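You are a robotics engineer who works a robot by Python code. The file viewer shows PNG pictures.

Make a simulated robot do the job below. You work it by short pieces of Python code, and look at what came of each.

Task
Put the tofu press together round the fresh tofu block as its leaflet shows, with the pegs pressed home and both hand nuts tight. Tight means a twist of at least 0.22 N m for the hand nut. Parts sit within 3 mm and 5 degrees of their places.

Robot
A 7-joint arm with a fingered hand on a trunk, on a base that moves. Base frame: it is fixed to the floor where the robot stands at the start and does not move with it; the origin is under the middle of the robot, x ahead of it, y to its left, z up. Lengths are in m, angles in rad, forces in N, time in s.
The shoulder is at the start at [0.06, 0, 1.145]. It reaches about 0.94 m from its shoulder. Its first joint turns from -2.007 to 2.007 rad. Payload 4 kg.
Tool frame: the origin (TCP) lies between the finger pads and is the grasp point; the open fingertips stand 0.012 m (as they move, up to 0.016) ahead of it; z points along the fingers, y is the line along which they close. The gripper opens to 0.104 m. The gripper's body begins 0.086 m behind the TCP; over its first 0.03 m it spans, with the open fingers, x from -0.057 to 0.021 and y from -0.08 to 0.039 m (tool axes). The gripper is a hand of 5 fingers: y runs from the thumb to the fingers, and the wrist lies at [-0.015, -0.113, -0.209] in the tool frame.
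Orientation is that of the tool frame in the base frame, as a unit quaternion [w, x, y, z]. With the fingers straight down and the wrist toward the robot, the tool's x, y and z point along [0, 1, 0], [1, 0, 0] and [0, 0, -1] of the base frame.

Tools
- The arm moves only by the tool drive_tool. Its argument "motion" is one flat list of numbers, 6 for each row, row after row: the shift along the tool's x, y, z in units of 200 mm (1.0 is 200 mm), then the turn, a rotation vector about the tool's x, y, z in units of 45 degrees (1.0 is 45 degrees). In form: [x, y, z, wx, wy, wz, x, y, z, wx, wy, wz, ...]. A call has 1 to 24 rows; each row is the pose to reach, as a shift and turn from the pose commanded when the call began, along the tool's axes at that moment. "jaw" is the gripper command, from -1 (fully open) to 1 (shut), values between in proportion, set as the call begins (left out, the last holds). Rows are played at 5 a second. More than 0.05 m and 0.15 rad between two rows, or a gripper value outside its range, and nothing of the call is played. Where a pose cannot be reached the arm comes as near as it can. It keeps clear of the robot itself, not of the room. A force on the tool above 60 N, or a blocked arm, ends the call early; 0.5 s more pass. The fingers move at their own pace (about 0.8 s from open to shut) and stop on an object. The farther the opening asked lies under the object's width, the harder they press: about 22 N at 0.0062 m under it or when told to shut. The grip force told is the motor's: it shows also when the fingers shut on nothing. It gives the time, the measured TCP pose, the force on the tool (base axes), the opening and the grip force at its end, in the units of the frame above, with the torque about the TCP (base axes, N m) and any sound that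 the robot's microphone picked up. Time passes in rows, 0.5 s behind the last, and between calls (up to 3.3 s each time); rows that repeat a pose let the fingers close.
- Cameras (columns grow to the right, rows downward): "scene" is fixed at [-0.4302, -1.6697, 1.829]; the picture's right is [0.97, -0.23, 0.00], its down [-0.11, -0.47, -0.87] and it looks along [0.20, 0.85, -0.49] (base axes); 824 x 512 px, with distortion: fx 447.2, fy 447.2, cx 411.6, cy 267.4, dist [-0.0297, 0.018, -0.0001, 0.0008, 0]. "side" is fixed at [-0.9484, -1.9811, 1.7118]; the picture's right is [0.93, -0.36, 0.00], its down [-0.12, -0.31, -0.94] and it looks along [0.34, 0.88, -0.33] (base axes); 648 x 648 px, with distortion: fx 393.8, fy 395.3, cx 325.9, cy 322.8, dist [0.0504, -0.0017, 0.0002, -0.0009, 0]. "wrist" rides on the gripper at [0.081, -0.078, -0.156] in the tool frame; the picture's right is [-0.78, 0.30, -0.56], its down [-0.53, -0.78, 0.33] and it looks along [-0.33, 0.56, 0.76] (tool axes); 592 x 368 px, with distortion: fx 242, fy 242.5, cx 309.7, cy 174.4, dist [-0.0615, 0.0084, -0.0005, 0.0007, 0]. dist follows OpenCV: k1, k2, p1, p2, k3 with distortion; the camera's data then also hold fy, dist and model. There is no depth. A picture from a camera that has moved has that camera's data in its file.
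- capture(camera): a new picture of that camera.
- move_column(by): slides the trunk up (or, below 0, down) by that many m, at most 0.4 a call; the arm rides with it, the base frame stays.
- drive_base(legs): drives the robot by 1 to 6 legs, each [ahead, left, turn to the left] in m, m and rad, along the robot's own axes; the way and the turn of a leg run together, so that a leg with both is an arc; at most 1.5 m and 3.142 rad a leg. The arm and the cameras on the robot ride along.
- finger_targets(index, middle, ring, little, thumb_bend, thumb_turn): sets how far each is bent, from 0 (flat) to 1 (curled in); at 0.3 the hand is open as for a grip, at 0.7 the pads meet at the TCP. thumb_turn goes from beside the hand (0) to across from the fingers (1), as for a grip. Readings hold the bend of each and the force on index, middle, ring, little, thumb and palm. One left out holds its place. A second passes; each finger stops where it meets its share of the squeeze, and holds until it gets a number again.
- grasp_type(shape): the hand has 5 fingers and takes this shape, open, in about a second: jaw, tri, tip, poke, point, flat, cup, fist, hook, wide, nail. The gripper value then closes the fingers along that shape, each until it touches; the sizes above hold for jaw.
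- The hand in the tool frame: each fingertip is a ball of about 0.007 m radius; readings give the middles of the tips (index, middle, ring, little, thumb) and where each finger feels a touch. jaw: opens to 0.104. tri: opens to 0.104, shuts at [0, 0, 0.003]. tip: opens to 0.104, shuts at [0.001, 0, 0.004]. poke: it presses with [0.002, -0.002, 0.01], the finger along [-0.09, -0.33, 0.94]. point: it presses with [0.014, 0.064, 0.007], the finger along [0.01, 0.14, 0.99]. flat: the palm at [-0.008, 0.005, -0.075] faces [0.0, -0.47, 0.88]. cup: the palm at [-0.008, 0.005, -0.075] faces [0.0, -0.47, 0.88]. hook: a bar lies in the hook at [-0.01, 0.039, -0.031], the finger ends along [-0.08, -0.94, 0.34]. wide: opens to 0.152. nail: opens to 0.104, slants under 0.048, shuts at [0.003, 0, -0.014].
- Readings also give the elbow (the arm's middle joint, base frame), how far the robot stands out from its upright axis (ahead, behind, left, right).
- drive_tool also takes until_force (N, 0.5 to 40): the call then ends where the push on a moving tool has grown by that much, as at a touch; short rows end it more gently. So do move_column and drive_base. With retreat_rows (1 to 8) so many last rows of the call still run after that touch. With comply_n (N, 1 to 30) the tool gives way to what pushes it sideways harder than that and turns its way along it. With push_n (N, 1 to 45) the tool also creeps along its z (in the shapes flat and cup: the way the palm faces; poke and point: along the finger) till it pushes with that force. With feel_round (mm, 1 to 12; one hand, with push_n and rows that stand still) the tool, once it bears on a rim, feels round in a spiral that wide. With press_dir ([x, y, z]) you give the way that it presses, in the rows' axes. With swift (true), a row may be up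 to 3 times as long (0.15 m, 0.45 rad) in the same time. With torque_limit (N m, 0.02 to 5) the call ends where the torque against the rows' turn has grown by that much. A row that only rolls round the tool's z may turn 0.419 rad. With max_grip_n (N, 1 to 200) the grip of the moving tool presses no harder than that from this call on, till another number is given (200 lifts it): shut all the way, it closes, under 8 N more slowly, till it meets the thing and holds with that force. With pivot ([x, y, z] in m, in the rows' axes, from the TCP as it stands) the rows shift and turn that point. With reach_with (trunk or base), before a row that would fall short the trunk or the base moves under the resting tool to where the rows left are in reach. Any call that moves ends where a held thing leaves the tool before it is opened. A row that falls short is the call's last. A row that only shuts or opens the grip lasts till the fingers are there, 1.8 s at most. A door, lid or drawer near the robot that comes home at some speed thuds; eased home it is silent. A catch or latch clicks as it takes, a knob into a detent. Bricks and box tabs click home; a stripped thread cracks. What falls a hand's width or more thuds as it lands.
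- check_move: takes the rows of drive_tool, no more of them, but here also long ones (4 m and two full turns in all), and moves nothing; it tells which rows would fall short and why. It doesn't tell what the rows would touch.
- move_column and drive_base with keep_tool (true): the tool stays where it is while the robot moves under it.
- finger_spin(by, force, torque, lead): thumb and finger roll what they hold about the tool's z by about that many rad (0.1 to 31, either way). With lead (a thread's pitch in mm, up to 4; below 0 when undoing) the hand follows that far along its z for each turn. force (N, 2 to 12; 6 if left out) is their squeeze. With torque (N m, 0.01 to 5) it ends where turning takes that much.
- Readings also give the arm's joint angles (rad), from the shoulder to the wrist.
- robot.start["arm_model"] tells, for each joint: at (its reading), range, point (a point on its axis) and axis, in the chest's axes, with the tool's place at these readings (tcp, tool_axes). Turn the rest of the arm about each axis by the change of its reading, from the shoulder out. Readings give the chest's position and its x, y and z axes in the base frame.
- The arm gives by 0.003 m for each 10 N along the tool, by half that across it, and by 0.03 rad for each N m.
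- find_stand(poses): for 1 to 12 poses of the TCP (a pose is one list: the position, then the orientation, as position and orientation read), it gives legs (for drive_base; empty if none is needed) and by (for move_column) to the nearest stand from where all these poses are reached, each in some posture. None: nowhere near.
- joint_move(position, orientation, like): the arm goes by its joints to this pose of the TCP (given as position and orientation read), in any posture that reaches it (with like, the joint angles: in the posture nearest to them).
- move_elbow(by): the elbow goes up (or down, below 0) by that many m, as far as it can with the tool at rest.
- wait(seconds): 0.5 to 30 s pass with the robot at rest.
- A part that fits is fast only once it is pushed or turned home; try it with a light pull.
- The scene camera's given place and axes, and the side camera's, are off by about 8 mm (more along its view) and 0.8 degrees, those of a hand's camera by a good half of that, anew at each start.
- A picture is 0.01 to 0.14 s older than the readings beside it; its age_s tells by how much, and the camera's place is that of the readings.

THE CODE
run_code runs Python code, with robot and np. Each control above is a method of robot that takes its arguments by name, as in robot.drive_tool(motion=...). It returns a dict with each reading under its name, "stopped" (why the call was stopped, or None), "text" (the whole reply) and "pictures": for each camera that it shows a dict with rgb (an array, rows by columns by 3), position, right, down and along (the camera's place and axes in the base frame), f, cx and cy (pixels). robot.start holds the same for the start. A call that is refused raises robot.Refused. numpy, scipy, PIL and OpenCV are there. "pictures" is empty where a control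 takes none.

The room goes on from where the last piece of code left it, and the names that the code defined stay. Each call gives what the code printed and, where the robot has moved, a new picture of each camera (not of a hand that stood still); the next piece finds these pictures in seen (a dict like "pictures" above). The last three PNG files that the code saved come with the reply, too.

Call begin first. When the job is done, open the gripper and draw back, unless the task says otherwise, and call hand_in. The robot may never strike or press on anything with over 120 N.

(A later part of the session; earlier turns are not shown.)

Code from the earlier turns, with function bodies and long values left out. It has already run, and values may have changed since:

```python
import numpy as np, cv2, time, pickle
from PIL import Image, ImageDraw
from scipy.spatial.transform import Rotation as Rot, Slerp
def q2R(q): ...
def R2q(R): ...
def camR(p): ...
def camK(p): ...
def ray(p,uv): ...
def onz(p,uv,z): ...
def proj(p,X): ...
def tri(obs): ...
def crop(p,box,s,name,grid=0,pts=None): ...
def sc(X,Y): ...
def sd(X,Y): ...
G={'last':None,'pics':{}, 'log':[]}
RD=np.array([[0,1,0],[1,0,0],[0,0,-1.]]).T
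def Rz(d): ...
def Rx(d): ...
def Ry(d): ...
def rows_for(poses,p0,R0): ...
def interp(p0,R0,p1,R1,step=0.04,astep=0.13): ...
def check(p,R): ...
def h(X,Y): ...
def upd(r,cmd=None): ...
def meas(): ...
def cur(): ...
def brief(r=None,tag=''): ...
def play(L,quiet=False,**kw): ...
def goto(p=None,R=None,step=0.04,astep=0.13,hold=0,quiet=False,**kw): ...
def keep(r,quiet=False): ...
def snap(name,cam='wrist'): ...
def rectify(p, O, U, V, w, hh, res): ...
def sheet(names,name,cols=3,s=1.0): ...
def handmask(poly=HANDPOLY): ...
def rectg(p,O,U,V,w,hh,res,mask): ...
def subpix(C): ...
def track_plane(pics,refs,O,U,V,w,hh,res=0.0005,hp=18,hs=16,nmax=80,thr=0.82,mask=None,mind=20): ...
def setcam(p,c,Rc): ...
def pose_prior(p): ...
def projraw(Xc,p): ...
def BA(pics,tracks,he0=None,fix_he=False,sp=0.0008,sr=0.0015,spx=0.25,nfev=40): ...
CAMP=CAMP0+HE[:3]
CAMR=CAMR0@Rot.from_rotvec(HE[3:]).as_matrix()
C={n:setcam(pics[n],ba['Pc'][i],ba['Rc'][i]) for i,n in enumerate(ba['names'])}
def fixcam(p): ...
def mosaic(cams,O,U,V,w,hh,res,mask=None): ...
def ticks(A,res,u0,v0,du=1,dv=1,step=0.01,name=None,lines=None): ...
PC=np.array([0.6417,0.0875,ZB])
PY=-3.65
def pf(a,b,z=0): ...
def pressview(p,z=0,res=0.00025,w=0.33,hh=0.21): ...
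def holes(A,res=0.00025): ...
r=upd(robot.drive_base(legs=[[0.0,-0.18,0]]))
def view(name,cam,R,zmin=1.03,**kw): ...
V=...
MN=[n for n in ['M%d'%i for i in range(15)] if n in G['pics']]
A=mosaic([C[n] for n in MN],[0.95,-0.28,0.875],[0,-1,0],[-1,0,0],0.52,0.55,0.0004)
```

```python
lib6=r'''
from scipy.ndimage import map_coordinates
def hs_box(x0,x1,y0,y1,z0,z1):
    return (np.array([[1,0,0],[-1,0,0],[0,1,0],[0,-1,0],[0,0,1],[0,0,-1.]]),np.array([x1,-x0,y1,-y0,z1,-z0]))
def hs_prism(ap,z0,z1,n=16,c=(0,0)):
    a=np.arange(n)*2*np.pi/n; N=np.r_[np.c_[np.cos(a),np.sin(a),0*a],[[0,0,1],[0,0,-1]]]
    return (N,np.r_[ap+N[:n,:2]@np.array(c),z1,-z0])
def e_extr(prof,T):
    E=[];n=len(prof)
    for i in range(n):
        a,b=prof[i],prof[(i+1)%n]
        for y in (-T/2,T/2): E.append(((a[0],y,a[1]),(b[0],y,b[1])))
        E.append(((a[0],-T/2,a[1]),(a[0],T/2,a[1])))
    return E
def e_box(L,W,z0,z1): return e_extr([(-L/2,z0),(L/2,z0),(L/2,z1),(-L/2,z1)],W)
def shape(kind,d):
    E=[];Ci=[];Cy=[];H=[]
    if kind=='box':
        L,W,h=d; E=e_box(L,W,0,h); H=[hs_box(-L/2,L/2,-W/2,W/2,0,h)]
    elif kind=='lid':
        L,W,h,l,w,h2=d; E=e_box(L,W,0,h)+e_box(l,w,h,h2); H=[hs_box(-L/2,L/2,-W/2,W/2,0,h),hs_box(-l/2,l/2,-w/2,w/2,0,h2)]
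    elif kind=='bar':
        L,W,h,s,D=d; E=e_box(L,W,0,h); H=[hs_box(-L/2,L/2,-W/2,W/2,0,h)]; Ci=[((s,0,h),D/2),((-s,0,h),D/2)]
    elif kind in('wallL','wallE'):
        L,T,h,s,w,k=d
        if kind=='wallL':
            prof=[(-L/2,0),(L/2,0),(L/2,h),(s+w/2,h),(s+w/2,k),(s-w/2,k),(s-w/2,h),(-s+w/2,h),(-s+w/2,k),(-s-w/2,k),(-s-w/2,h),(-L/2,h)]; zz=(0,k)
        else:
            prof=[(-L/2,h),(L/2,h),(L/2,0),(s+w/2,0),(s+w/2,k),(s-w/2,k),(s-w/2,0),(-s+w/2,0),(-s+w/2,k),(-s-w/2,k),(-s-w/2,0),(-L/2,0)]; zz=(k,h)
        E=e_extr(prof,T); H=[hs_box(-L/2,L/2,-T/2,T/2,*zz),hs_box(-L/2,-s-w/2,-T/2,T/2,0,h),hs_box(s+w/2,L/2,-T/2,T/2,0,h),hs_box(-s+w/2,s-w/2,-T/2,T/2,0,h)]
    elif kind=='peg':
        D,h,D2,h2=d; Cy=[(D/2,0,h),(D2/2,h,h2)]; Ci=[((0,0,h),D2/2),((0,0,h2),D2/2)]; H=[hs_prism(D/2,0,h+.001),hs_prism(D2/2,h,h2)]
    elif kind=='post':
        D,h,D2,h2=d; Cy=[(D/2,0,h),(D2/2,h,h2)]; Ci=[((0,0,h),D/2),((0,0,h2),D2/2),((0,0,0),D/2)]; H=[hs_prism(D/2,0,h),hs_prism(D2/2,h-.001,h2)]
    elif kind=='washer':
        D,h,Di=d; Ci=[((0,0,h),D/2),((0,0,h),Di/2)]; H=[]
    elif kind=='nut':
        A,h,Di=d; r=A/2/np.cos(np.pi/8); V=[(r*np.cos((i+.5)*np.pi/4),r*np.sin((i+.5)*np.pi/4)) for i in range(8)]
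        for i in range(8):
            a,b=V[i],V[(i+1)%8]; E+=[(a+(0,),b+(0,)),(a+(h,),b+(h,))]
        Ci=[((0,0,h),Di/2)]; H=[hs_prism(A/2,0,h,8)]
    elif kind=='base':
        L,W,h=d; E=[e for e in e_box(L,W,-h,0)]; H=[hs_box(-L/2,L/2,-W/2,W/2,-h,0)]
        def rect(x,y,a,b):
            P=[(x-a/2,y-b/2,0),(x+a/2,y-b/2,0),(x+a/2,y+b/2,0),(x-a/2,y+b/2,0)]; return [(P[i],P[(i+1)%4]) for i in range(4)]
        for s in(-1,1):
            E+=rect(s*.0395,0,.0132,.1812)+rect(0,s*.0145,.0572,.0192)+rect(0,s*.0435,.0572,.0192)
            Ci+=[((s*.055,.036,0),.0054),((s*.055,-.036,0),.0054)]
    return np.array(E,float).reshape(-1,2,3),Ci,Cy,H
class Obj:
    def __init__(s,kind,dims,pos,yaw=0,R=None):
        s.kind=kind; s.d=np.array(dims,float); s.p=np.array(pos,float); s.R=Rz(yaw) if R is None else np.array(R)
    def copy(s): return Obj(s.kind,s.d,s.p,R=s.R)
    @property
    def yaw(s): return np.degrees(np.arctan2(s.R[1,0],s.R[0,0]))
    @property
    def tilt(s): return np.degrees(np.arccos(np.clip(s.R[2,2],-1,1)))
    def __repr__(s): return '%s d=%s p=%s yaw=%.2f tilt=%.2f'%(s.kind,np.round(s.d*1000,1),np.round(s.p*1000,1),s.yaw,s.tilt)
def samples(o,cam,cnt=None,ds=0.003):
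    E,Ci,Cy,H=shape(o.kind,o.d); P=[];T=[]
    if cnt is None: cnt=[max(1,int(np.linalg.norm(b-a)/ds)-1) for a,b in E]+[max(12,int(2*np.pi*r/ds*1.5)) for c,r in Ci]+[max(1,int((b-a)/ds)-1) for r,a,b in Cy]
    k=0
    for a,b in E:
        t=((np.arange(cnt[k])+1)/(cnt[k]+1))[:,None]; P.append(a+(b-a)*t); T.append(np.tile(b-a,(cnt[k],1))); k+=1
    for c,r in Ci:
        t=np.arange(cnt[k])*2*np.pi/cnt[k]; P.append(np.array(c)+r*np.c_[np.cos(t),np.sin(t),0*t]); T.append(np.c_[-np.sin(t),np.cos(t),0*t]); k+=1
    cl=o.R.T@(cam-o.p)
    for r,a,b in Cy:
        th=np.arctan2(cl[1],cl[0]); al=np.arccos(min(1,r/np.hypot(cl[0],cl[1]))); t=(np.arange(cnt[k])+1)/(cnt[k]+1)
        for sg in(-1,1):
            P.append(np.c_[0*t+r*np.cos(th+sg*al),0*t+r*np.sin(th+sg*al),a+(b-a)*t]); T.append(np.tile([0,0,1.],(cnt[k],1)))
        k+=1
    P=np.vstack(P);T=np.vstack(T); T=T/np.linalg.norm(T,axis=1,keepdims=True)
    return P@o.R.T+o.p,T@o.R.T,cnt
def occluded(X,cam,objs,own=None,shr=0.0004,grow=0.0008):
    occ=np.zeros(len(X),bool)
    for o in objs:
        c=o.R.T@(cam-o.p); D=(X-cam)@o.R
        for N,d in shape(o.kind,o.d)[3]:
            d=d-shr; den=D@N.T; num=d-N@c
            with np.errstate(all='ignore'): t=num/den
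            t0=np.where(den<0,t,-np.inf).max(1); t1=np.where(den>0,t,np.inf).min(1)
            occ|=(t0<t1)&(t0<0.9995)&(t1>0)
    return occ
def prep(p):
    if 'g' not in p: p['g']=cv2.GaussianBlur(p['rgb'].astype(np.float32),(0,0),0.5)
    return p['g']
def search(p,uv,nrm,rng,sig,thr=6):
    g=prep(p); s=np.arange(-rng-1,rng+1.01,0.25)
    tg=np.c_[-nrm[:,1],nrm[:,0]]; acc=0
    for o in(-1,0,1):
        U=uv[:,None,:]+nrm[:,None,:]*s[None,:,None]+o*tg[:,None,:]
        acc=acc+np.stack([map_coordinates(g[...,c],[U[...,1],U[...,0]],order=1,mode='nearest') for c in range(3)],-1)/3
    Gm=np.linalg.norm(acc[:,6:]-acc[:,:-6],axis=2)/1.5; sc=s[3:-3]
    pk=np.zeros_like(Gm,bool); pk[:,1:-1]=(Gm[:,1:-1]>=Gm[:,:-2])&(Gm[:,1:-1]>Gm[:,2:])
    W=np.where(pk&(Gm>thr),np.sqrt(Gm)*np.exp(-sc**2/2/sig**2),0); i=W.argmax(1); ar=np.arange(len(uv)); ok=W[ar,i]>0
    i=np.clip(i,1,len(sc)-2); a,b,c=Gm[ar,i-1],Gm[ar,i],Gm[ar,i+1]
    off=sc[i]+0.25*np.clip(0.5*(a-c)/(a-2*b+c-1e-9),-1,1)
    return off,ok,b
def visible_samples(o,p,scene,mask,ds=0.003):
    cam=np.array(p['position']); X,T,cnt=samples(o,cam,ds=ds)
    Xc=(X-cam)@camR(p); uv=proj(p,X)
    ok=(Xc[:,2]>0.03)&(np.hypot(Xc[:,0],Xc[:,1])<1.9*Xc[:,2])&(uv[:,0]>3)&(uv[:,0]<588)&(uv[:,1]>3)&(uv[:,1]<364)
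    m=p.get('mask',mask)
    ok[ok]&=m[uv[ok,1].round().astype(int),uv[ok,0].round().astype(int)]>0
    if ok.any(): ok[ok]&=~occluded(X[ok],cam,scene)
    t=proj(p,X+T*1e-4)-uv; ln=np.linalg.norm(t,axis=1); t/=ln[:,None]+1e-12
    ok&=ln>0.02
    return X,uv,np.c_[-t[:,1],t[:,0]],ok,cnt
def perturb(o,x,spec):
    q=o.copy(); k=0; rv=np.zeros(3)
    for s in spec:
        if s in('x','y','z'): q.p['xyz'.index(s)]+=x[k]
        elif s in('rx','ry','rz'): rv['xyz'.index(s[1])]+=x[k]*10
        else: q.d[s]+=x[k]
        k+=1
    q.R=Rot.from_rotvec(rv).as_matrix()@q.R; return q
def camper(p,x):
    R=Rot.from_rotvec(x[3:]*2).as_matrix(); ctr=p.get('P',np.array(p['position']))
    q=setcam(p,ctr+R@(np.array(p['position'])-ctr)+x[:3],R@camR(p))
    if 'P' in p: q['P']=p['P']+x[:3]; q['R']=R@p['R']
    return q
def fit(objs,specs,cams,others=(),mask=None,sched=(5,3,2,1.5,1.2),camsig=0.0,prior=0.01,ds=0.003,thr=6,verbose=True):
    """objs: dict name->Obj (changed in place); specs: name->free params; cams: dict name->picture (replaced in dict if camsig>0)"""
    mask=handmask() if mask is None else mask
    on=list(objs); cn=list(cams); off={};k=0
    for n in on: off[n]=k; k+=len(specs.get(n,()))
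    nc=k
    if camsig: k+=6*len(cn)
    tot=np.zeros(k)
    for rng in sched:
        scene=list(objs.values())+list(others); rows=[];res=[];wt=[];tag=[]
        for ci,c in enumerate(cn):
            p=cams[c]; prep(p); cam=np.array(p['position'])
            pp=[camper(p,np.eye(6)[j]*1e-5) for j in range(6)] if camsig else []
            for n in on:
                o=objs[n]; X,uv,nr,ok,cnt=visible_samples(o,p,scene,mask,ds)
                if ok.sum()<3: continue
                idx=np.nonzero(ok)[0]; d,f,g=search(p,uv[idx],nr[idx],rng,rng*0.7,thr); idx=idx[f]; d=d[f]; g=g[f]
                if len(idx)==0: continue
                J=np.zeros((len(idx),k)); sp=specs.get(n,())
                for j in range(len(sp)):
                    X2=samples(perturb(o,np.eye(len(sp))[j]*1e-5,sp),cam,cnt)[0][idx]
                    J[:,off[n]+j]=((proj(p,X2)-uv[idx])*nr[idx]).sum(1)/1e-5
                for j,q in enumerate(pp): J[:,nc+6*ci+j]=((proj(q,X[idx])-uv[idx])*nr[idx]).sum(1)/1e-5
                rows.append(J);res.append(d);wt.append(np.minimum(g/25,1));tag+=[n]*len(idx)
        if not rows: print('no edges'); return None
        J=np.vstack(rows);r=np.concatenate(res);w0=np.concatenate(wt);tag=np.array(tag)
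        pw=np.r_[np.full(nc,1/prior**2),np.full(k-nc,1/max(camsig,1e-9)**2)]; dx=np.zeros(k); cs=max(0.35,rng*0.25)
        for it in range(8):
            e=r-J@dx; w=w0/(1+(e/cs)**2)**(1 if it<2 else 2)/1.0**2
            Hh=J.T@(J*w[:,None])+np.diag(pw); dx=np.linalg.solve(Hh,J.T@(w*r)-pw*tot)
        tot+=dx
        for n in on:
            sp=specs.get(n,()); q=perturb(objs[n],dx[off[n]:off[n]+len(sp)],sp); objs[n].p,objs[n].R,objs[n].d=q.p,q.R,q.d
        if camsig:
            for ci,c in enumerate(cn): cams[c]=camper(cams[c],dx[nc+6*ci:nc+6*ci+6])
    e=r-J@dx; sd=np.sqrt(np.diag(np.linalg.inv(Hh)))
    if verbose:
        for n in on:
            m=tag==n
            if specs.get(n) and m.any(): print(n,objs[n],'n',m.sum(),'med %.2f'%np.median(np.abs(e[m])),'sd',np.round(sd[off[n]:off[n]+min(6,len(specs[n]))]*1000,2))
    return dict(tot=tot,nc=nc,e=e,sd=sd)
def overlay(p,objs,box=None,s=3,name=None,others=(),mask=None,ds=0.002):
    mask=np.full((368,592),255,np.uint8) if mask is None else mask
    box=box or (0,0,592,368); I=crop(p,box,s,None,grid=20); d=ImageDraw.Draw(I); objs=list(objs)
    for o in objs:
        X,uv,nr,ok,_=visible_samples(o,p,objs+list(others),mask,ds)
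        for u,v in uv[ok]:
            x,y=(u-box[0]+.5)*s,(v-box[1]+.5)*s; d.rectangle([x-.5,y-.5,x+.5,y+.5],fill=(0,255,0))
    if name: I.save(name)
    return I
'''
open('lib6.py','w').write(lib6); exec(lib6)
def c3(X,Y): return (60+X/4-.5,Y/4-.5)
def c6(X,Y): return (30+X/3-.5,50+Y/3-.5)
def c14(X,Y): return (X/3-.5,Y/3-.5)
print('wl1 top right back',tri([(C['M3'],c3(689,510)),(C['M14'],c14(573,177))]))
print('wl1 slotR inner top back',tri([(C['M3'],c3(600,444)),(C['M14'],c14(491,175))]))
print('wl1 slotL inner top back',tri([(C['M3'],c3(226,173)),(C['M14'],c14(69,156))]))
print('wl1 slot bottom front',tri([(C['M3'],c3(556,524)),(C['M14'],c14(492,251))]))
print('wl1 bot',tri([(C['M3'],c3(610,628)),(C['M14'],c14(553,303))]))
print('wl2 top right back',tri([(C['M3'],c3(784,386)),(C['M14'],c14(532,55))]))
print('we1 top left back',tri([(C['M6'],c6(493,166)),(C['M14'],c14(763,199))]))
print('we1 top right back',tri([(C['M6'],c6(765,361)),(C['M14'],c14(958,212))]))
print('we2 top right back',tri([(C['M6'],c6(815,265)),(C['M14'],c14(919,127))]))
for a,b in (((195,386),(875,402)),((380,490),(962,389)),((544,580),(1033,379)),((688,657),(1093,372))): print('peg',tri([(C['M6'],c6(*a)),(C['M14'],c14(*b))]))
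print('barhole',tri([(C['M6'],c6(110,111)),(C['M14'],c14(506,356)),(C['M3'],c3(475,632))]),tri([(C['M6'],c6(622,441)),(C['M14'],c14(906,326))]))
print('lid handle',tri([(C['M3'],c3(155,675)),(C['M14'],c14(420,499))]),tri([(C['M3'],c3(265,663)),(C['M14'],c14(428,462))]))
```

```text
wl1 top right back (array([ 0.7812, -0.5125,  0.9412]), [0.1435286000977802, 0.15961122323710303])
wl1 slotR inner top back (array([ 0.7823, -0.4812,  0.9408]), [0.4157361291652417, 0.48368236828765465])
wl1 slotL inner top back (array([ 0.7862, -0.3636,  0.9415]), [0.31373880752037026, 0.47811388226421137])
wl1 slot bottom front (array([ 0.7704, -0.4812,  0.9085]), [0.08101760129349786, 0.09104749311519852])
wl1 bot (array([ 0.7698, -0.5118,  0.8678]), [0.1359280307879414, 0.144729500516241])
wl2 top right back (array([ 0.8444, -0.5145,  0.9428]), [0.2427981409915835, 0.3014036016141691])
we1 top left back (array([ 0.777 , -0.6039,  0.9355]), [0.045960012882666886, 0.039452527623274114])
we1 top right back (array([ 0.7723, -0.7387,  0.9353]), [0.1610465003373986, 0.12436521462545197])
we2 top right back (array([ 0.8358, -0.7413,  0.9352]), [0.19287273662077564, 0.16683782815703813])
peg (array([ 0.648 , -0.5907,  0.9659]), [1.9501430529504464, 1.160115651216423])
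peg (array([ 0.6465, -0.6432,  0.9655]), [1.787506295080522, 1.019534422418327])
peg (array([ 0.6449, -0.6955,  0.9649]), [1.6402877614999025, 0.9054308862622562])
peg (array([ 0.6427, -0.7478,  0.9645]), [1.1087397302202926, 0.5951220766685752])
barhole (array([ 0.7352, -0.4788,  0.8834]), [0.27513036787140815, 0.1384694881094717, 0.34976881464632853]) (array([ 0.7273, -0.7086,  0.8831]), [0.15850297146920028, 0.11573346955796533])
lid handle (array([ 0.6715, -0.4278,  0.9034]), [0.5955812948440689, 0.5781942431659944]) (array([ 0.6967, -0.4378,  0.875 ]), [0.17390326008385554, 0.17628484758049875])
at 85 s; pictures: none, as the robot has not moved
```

```python
ZM=0.867
O={}
for n,p,y in (('s1',(0.742,-0.393),-71.4),('s2',(0.6844,-0.5724),-92),('s3',(0.607,-0.5036),-89),('s4',(0.4828,-0.704),18.4)):
    O[n]=Obj('box',[0.056,0.018,0.012],p+(ZM,),y)
O['tofu']=Obj('box',[0.112,0.058,0.04],(0.51,-0.477,ZM),-58.5)
O['lid']=Obj('lid',[0.116,0.064,0.008,0.08,0.024,0.034],(0.6456,-0.395,ZM),-68.5)
O['bar']=Obj('bar',[0.27,0.03,0.016,0.115,0.0095],(0.7312,-0.5937,ZM),-92)
O['wl1']=Obj('wallL',[0.18,0.012,0.074,0.065,0.0132,0.041],(0.7784,-0.4222,ZM),-92)
O['wl2']=Obj('wallL',[0.18,0.012,0.074,0.065,0.0132,0.041],(0.8415,-0.4244,ZM),-92)
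O['we1']=Obj('wallE',[0.135,0.012,0.068,0.0395,0.0132,0.034],(0.7687,-0.6711,ZM),-92)
O['we2']=Obj('wallE',[0.135,0.012,0.068,0.0395,0.0132,0.034],(0.832,-0.6736,ZM),-92)
for i,p in enumerate(((0.6485,-0.5915),(0.6467,-0.6438),(0.645,-0.696),(0.643,-0.7483))):
    O['p%d'%(i+1)]=Obj('peg',[0.01,0.09,0.028,0.102],p+(ZM,))
O['stand']=Obj('box',[0.192,0.03,0.015],(0.6458,-0.670,ZM),-92)
O['n1']=Obj('nut',[0.036,0.014,0.008],(0.585,-0.618,ZM),22.5)
O['n2']=Obj('nut',[0.036,0.014,0.008],(0.592,-0.750,ZM),5)
O['w1']=Obj('washer',[0.022,0.002,0.0085],(0.559,-0.342,ZM))
O['w2']=Obj('washer',[0.022,0.002,0.0085],(0.577,-0.667,ZM))
SP={n:['x','y','rz']+list(range(len(o.d))) for n,o in O.items()}
for n in('p1','p2','p3','p4'): SP[n]=['x','y',0,1,2,3]
for n in('w1','w2'): SP[n]=['x','y',0,1,2]
for n in('tofu','s3','bar','lid','wl1','we1','s4'): SP[n]=['z']+SP[n]
MC={n:C[n] for n in MN}
t0=time.time(); f=fit(O,SP,MC,camsig=0.0006,sched=(6,5,4,3,2,1.5,1.2)); print(time.time()-t0)
print(f['tot'][f['nc']:].reshape(-1,6).std(0)*1000)
overlay(MC['M4'],O.values(),(0,0,380,368),3,'a.png'); overlay(MC['M3'],O.values(),(0,0,400,368),3,'b.png')
```

```text
s1 box d=[55.3 17.7 14.7] p=[ 741.8 -394.4  867. ] yaw=-70.28 tilt=0.00 n 815 med 0.12 sd [0.22 0.22 0.44 0.23 0.18 0.25]
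s2 box d=[55.6 17.3 15.2] p=[ 683.7 -572.   867. ] yaw=-92.58 tilt=0.00 n 810 med 0.16 sd [0.19 0.22 0.43 0.29 0.14 0.29]
s3 box d=[55.5 17.5 15.6] p=[ 606.6 -504.2  866.9] yaw=-88.03 tilt=0.00 n 796 med 0.17 sd [0.44 0.18 0.2  0.38 0.23 0.13]
s4 box d=[55.6 17.7 14.9] p=[ 483.2 -703.7  867.5] yaw=17.68 tilt=0.00 n 315 med 0.08 sd [0.55 0.27 0.27 0.69 0.4  0.23]
tofu box d=[111.5  57.3  40.6] p=[ 510.5 -478.8  868.5] yaw=-55.92 tilt=0.00 n 1091 med 0.10 sd [0.41 0.19 0.19 0.15 0.17 0.11]
lid lid d=[116.4  64.3   0.1  79.4  25.5  28.1] p=[ 645.3 -395.4  877.7] yaw=-68.81 tilt=0.00 n 3241 med 0.09 sd [0.2  0.18 0.19 0.1  0.12 0.08]
bar bar d=[269.   29.7  16.9 114.7   9.2] p=[ 731.2 -593.7  867.3] yaw=-92.04 tilt=0.00 n 3272 med 0.08 sd [0.22 0.19 0.21 0.05 0.3  0.07]
wl1 wallL d=[179.4  12.   75.6  65.3  12.9  40.6] p=[ 778.3 -422.2  866.6] yaw=-91.99 tilt=0.00 n 3200 med 0.10 sd [0.28 0.21 0.19 0.07 0.19 0.07]
wl2 wallL d=[179.4  12.1  75.2  65.3  13.   40.2] p=[ 843.  -424.5  867. ] yaw=-92.00 tilt=0.00 n 2893 med 0.09 sd [0.23 0.19 0.09 0.19 0.09 0.14]
we1 wallE d=[134.7  12.   68.8  39.4  13.4  35.6] p=[ 769.4 -671.2  867.1] yaw=-91.97 tilt=0.00 n 1727 med 0.12 sd [0.4  0.21 0.22 0.14 0.28 0.11]
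we2 wallE d=[135.   12.   68.7  39.4  13.3  35.3] p=[ 834.4 -673.6  867. ] yaw=-91.89 tilt=0.00 n 1567 med 0.11 sd [0.25 0.23 0.18 0.29 0.15 0.22]
p1 peg d=[  9.5  91.2  27.5 102.2] p=[ 647.4 -592.2  867. ] yaw=0.00 tilt=0.00 n 949 med 0.16 sd [0.18 0.18 0.18 0.36 0.11 0.22]
p2 peg d=[  9.4  91.2  27.3 102.4] p=[ 645.5 -644.   867. ] yaw=0.00 tilt=0.00 n 763 med 0.12 sd [0.18 0.19 0.18 0.36 0.15 0.24]
p3 peg d=[  9.3  91.3  27.5 102.4] p=[ 643.6 -695.8  867. ] yaw=0.00 tilt=0.00 n 592 med 0.12 sd [0.2  0.22 0.22 0.38 0.17 0.26]
p4 peg d=[  9.5  91.1  27.2 102.3] p=[ 641.8 -747.7  867. ] yaw=0.00 tilt=0.00 n 586 med 0.10 sd [0.2  0.25 0.22 0.36 0.18 0.28]
stand box d=[193.5  29.8  19.2] p=[ 644.7 -669.1  867. ] yaw=-92.00 tilt=0.00 n 1607 med 0.10 sd [0.18 0.25 0.08 0.34 0.09 0.21]
n1 nut d=[35.1 19.7  8.4] p=[ 584.6 -616.8  867. ] yaw=23.77 tilt=0.00 n 377 med 0.17 sd [0.2  0.22 3.36 0.23 0.36 0.27]
n2 nut d=[35.  19.7  8.2] p=[ 590.8 -748.7  867. ] yaw=1.93 tilt=0.00 n 220 med 0.21 sd [0.26 0.35 5.19 0.36 0.57 0.4 ]
w1 washer d=[23.2  1.5  8.7] p=[ 559.  -337.7  867. ] yaw=0.00 tilt=0.00 n 336 med 0.24 sd [0.22 0.26 0.19 0.4  0.29]
w2 washer d=[23.   1.5  8.8] p=[ 577.1 -668.7  867. ] yaw=0.00 tilt=0.00 n 306 med 0.13 sd [0.21 0.23 0.2  0.42 0.33]
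32.99398350715637
[0.375  0.3337 0.4551 0.2214 0.2239 0.258 ]
at 85 s; pictures: a.png, b.png
```

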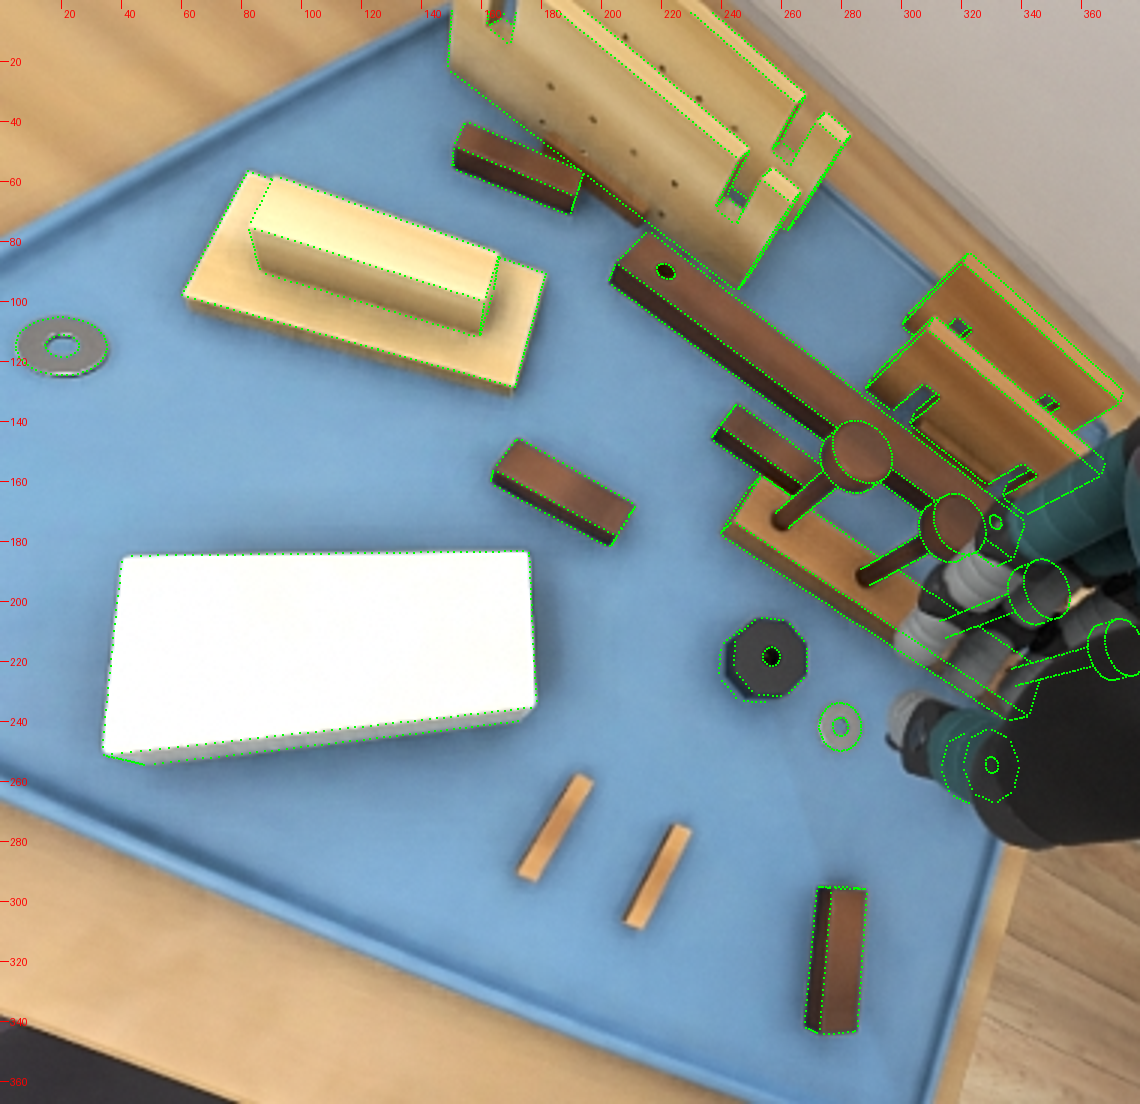

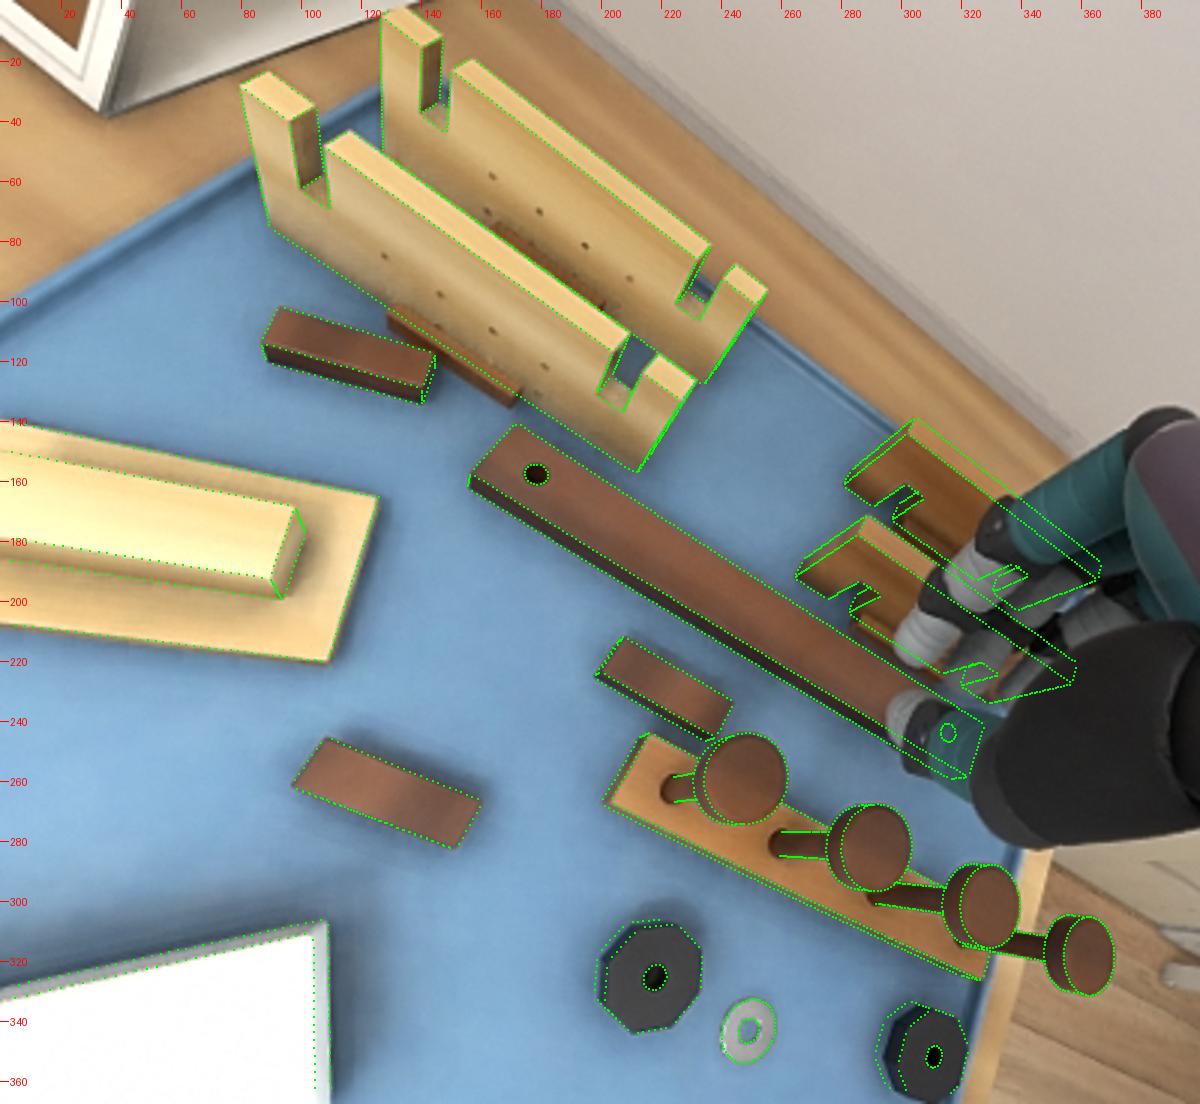

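```python
O['lid']=Obj('lid',[0.1164,0.0643,0.0108,0.0794,0.0255,0.0388],(0.6453,-0.3954,ZM),-68.81)
fit({'lid':O['lid']},{'lid':['x','y','rz',0,1,2,3,4,5]},MC,others=[o for n,o in O.items() if n!='lid'],sched=(1.5,1.2))
B={'base':Obj('base',[0.18,0.29,0.028],PC,PY),'postL':Obj('post',[0.022,0.10,0.008,0.129],pf(0,0.115)),'postR':Obj('post',[0.022,0.10,0.008,0.129],pf(0,-0.115))}
BC={n:C[n] for n in ['B%d'%i for i in range(13)]}
fit(B,{'base':['x','y','z','rz',0,1,2],'postL':['x','y',0,1,2,3],'postR':['x','y',0,1,2,3]},BC,sched=(5,4,3,2,1.5,1.2))
overlay(BC['B10'],B.values(),(20,90,320,330),4,'a.png')
goto([0.55,-0.2,1.06],RD,quiet=True)
ims=[]
for sh in ('tip','tri','nail'):
    keep(robot.grasp_type(shape=sh),True)
    for j in (0,0.6):
        r=goto(jaw=j,hold=4,quiet=True); print(sh,j,r['opening'],r['bend'],r['fingertips'])
        ims.append(snap('H_%s_%s'%(sh,j))['rgb'][100:368,230:500])
A=np.vstack([np.hstack(ims[0::2]),np.hstack(ims[1::2])]); Image.fromarray(A).resize((int(A.shape[1]*1.6),int(A.shape[0]*1.6)),Image.BICUBIC).save('b.png')
```

```text
lid lid d=[116.3  64.3  10.8  79.4  25.5  38.8] p=[ 645.2 -395.4  867. ] yaw=-68.82 tilt=0.00 n 2687 med 0.13 sd [0.04 0.05 0.11 0.12 0.09 0.14]
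base base d=[179.6 289.6  28.8] p=[641.5  87.6 891.4] yaw=-3.62 tilt=0.00 n 9896 med 0.15 sd [0.03 0.03 0.09 0.03 0.08 0.12]
postL post d=[ 23.6  94.6   7.8 129.1] p=[648.7 202.1 891.4] yaw=0.00 tilt=0.00 n 1453 med 0.26 sd [0.07 0.09 0.11 0.3  0.16 0.34]
postR post d=[ 23.7  94.6   7.5 131.9] p=[634.4 -27.2 891.4] yaw=0.00 tilt=0.00 n 1023 med 0.20 sd [0.08 0.12 0.15 0.35 0.22 0.71]
tip 0 0.051 [0.5, 0.93, 0.95, 0.96, 0.51, 1.0] [[-0.0002, 0.0328, 0.0037], [-0.0085, -0.0038, -0.047], [-0.0254, -0.0066, -0.0553], [-0.0362, -0.0076, -0.0618], [-0.0003, -0.0346, 0.0029]]
tip 0.6 0.0221 [0.62, 0.93, 0.95, 0.96, 0.62, 1.0] [[0.0011, 0.0172, 0.0034], [-0.0085, -0.0038, -0.047], [-0.0254, -0.0066, -0.0553], [-0.0371, -0.0083, -0.0617], [0.0002, -0.0191, 0.0025]]
tri 0 0.0508 [0.5, 0.5, 0.95, 0.96, 0.51, 1.0] [[0.0092, 0.0344, 0.0042], [-0.0092, 0.0335, 0.0039], [-0.0254, -0.0066, -0.0553], [-0.0362, -0.008, -0.0611], [0.0008, -0.0329, 0.003]]
tri 0.6 0.0196 [0.62, 0.62, 0.95, 0.96, 0.63, 1.0] [[0.0082, 0.0173, 0.0035], [-0.0088, 0.0183, 0.004], [-0.0254, -0.0066, -0.0553], [-0.0361, -0.0086, -0.0625], [-0.0001, -0.0184, 0.0032]]
nail 0 0.0516 [0.57, 0.93, 0.95, 0.96, 0.38, 1.0] [[-0.0001, 0.0327, -0.0109], [-0.0093, -0.0039, -0.047], [-0.0254, -0.0066, -0.0553], [-0.0375, -0.0075, -0.0617], [0.0006, -0.034, -0.0119]]
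nail 0.6 0.0205 [0.72, 0.93, 0.95, 0.96, 0.5, 1.0] [[0.0026, 0.018, -0.0142], [-0.0093, -0.0039, -0.047], [-0.0254, -0.0066, -0.0553], [-0.0358, -0.008, -0.0607], [0.0022, -0.0177, -0.0153]]
at 102 s; pictures: scene, wrist, side, a.png, b.png
```

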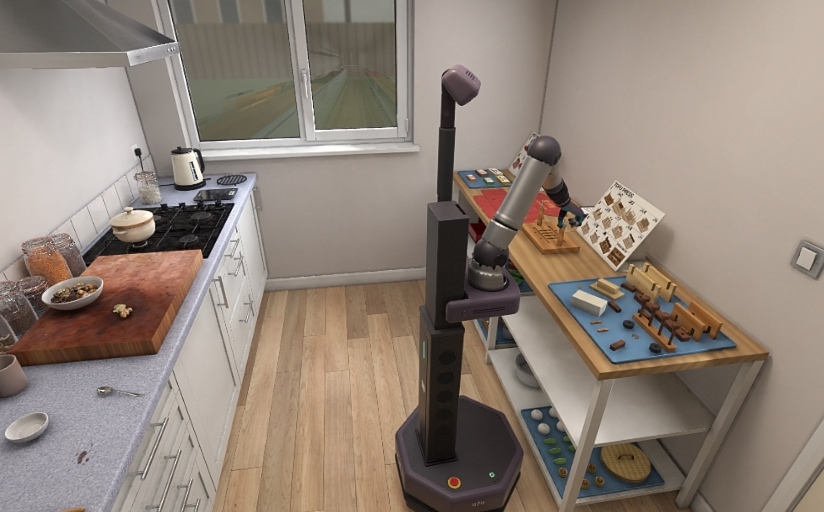

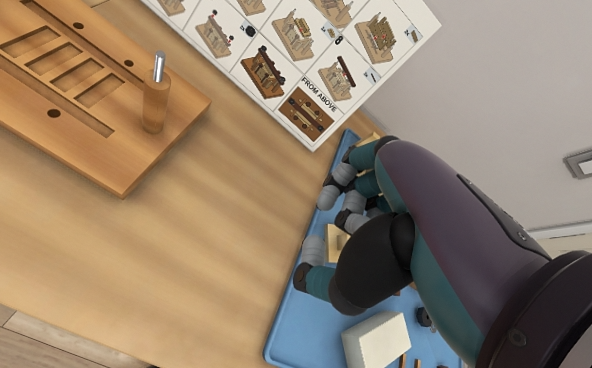

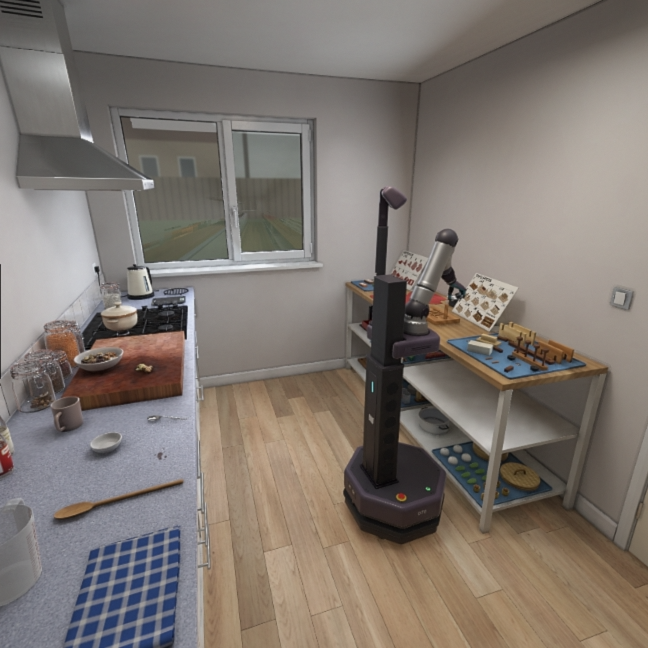

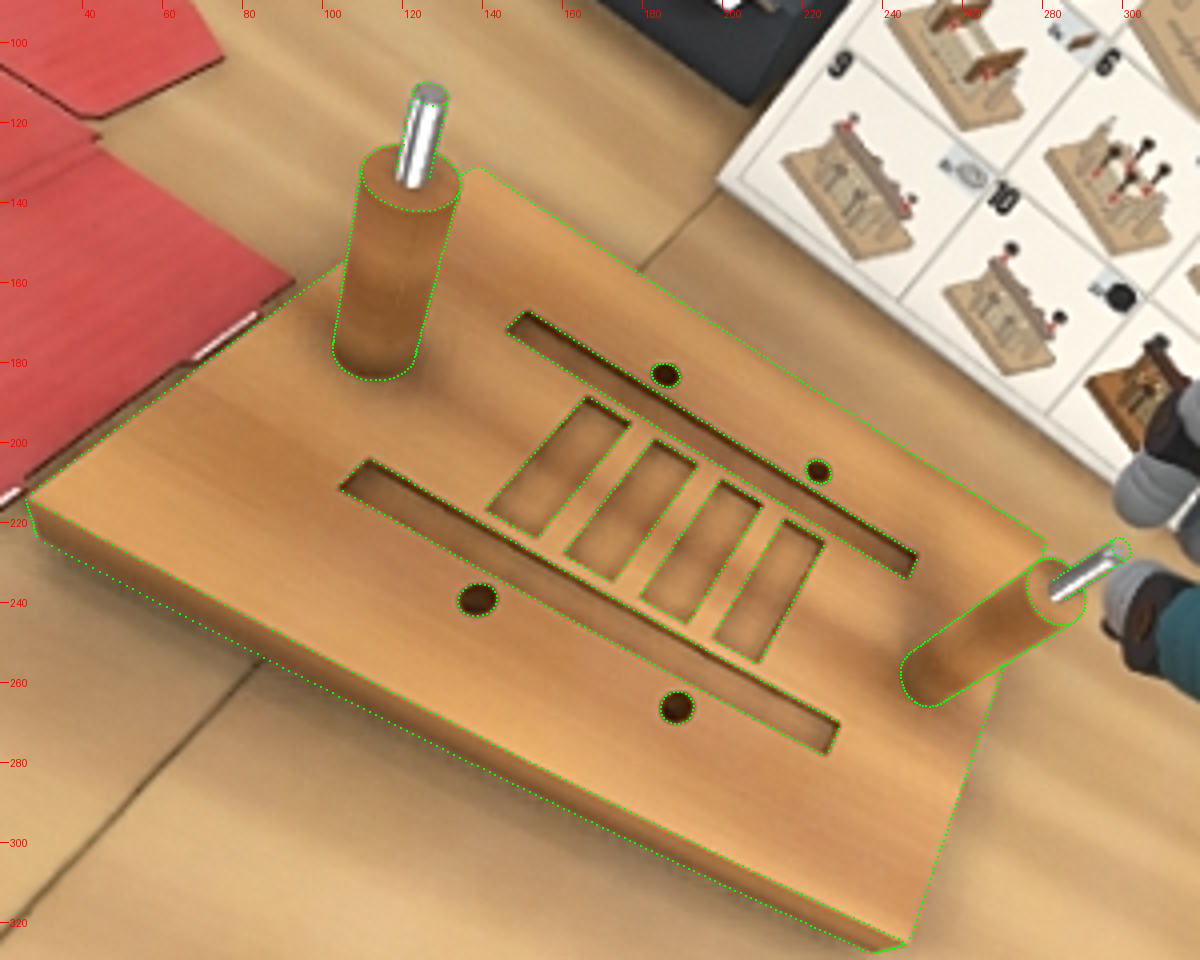

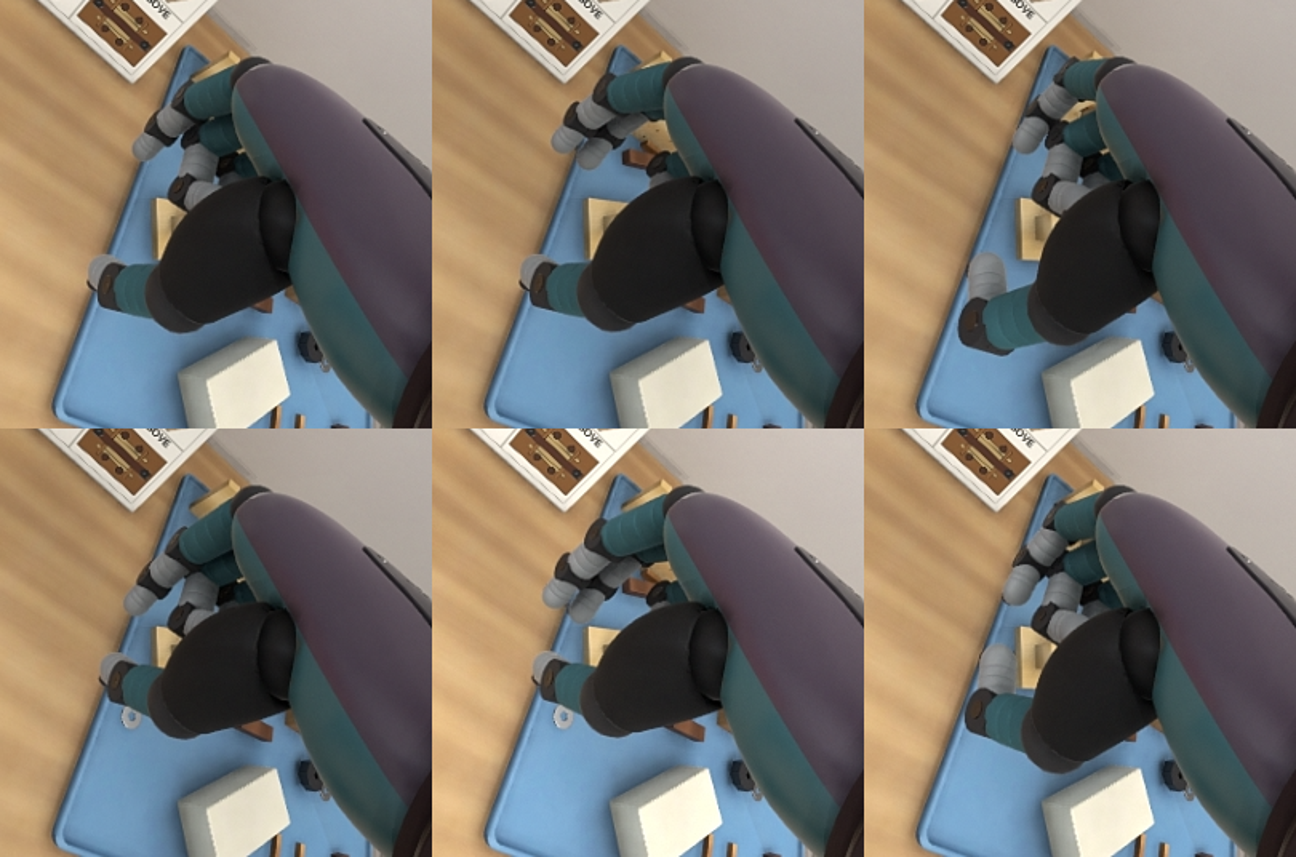

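```python
def toolcam(p): return setcam(p,CAMP,CAMR)
def onx(p,uv,x):
    o,d=ray(p,uv); return o+d*(x-o[0])/d[0]
ims=[]
for n in ('H_tip_0','H_tip_0.6','H_nail_0.6'):
    p=toolcam(G['pics'][n]); ims.append(np.array(crop(p,(270,125,430,325),3,None,grid=20,pts=proj(p,np.array(p['fingertips'])))))
Image.fromarray(np.hstack(ims)).save('a.png')
```

```text
at 102 s; pictures: a.png
```

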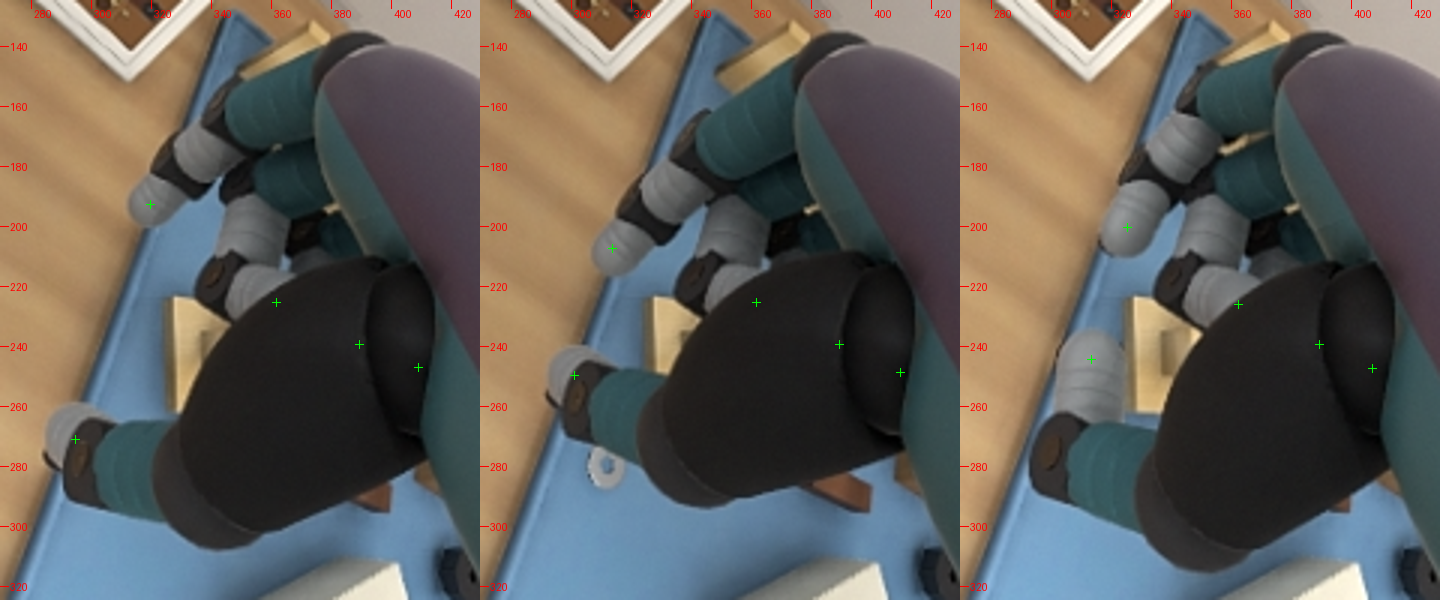

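```python
p=toolcam(G['pics']['H_tip_0'])
for tag,L in (('tip0',[(330,180,.002),(347,162,.005),(387,150,.011),(300,278,0.0),(342,287,0.0),(400,240,0.0)]),('tip.6',[(325,194,.003),(345,174,.006),(305,259,0),(343,273,0)]),('nail.6',[(331,183,.004),(352,158,.007),(303,277,0.002),(347,293,0.002)]),('midcurl',[(346,220,-.009),(353,187,-.008)])):
    print(tag,[np.round(onx(p,(u,v),x)*1000,0).tolist() for u,v,x in L])
```

```text
tip0 [[2.0, 39.0, -11.0], [5.0, 46.0, -33.0], [11.0, 28.0, -79.0], [0.0, -40.0, -8.0], [0.0, -44.0, -52.0], [0.0, -23.0, -85.0]]
tip.6 [[3.0, 24.0, -11.0], [6.0, 32.0, -36.0], [0.0, -27.0, -7.0], [0.0, -37.0, -50.0]]
nail.6 [[4.0, 32.0, -17.0], [7.0, 44.0, -41.0], [2.0, -40.0, -15.0], [2.0, -48.0, -59.0]]
midcurl [[-9.0, 4.0, -29.0], [-8.0, 32.0, -30.0]]
at 102 s; pictures: none, as the robot has not moved
```

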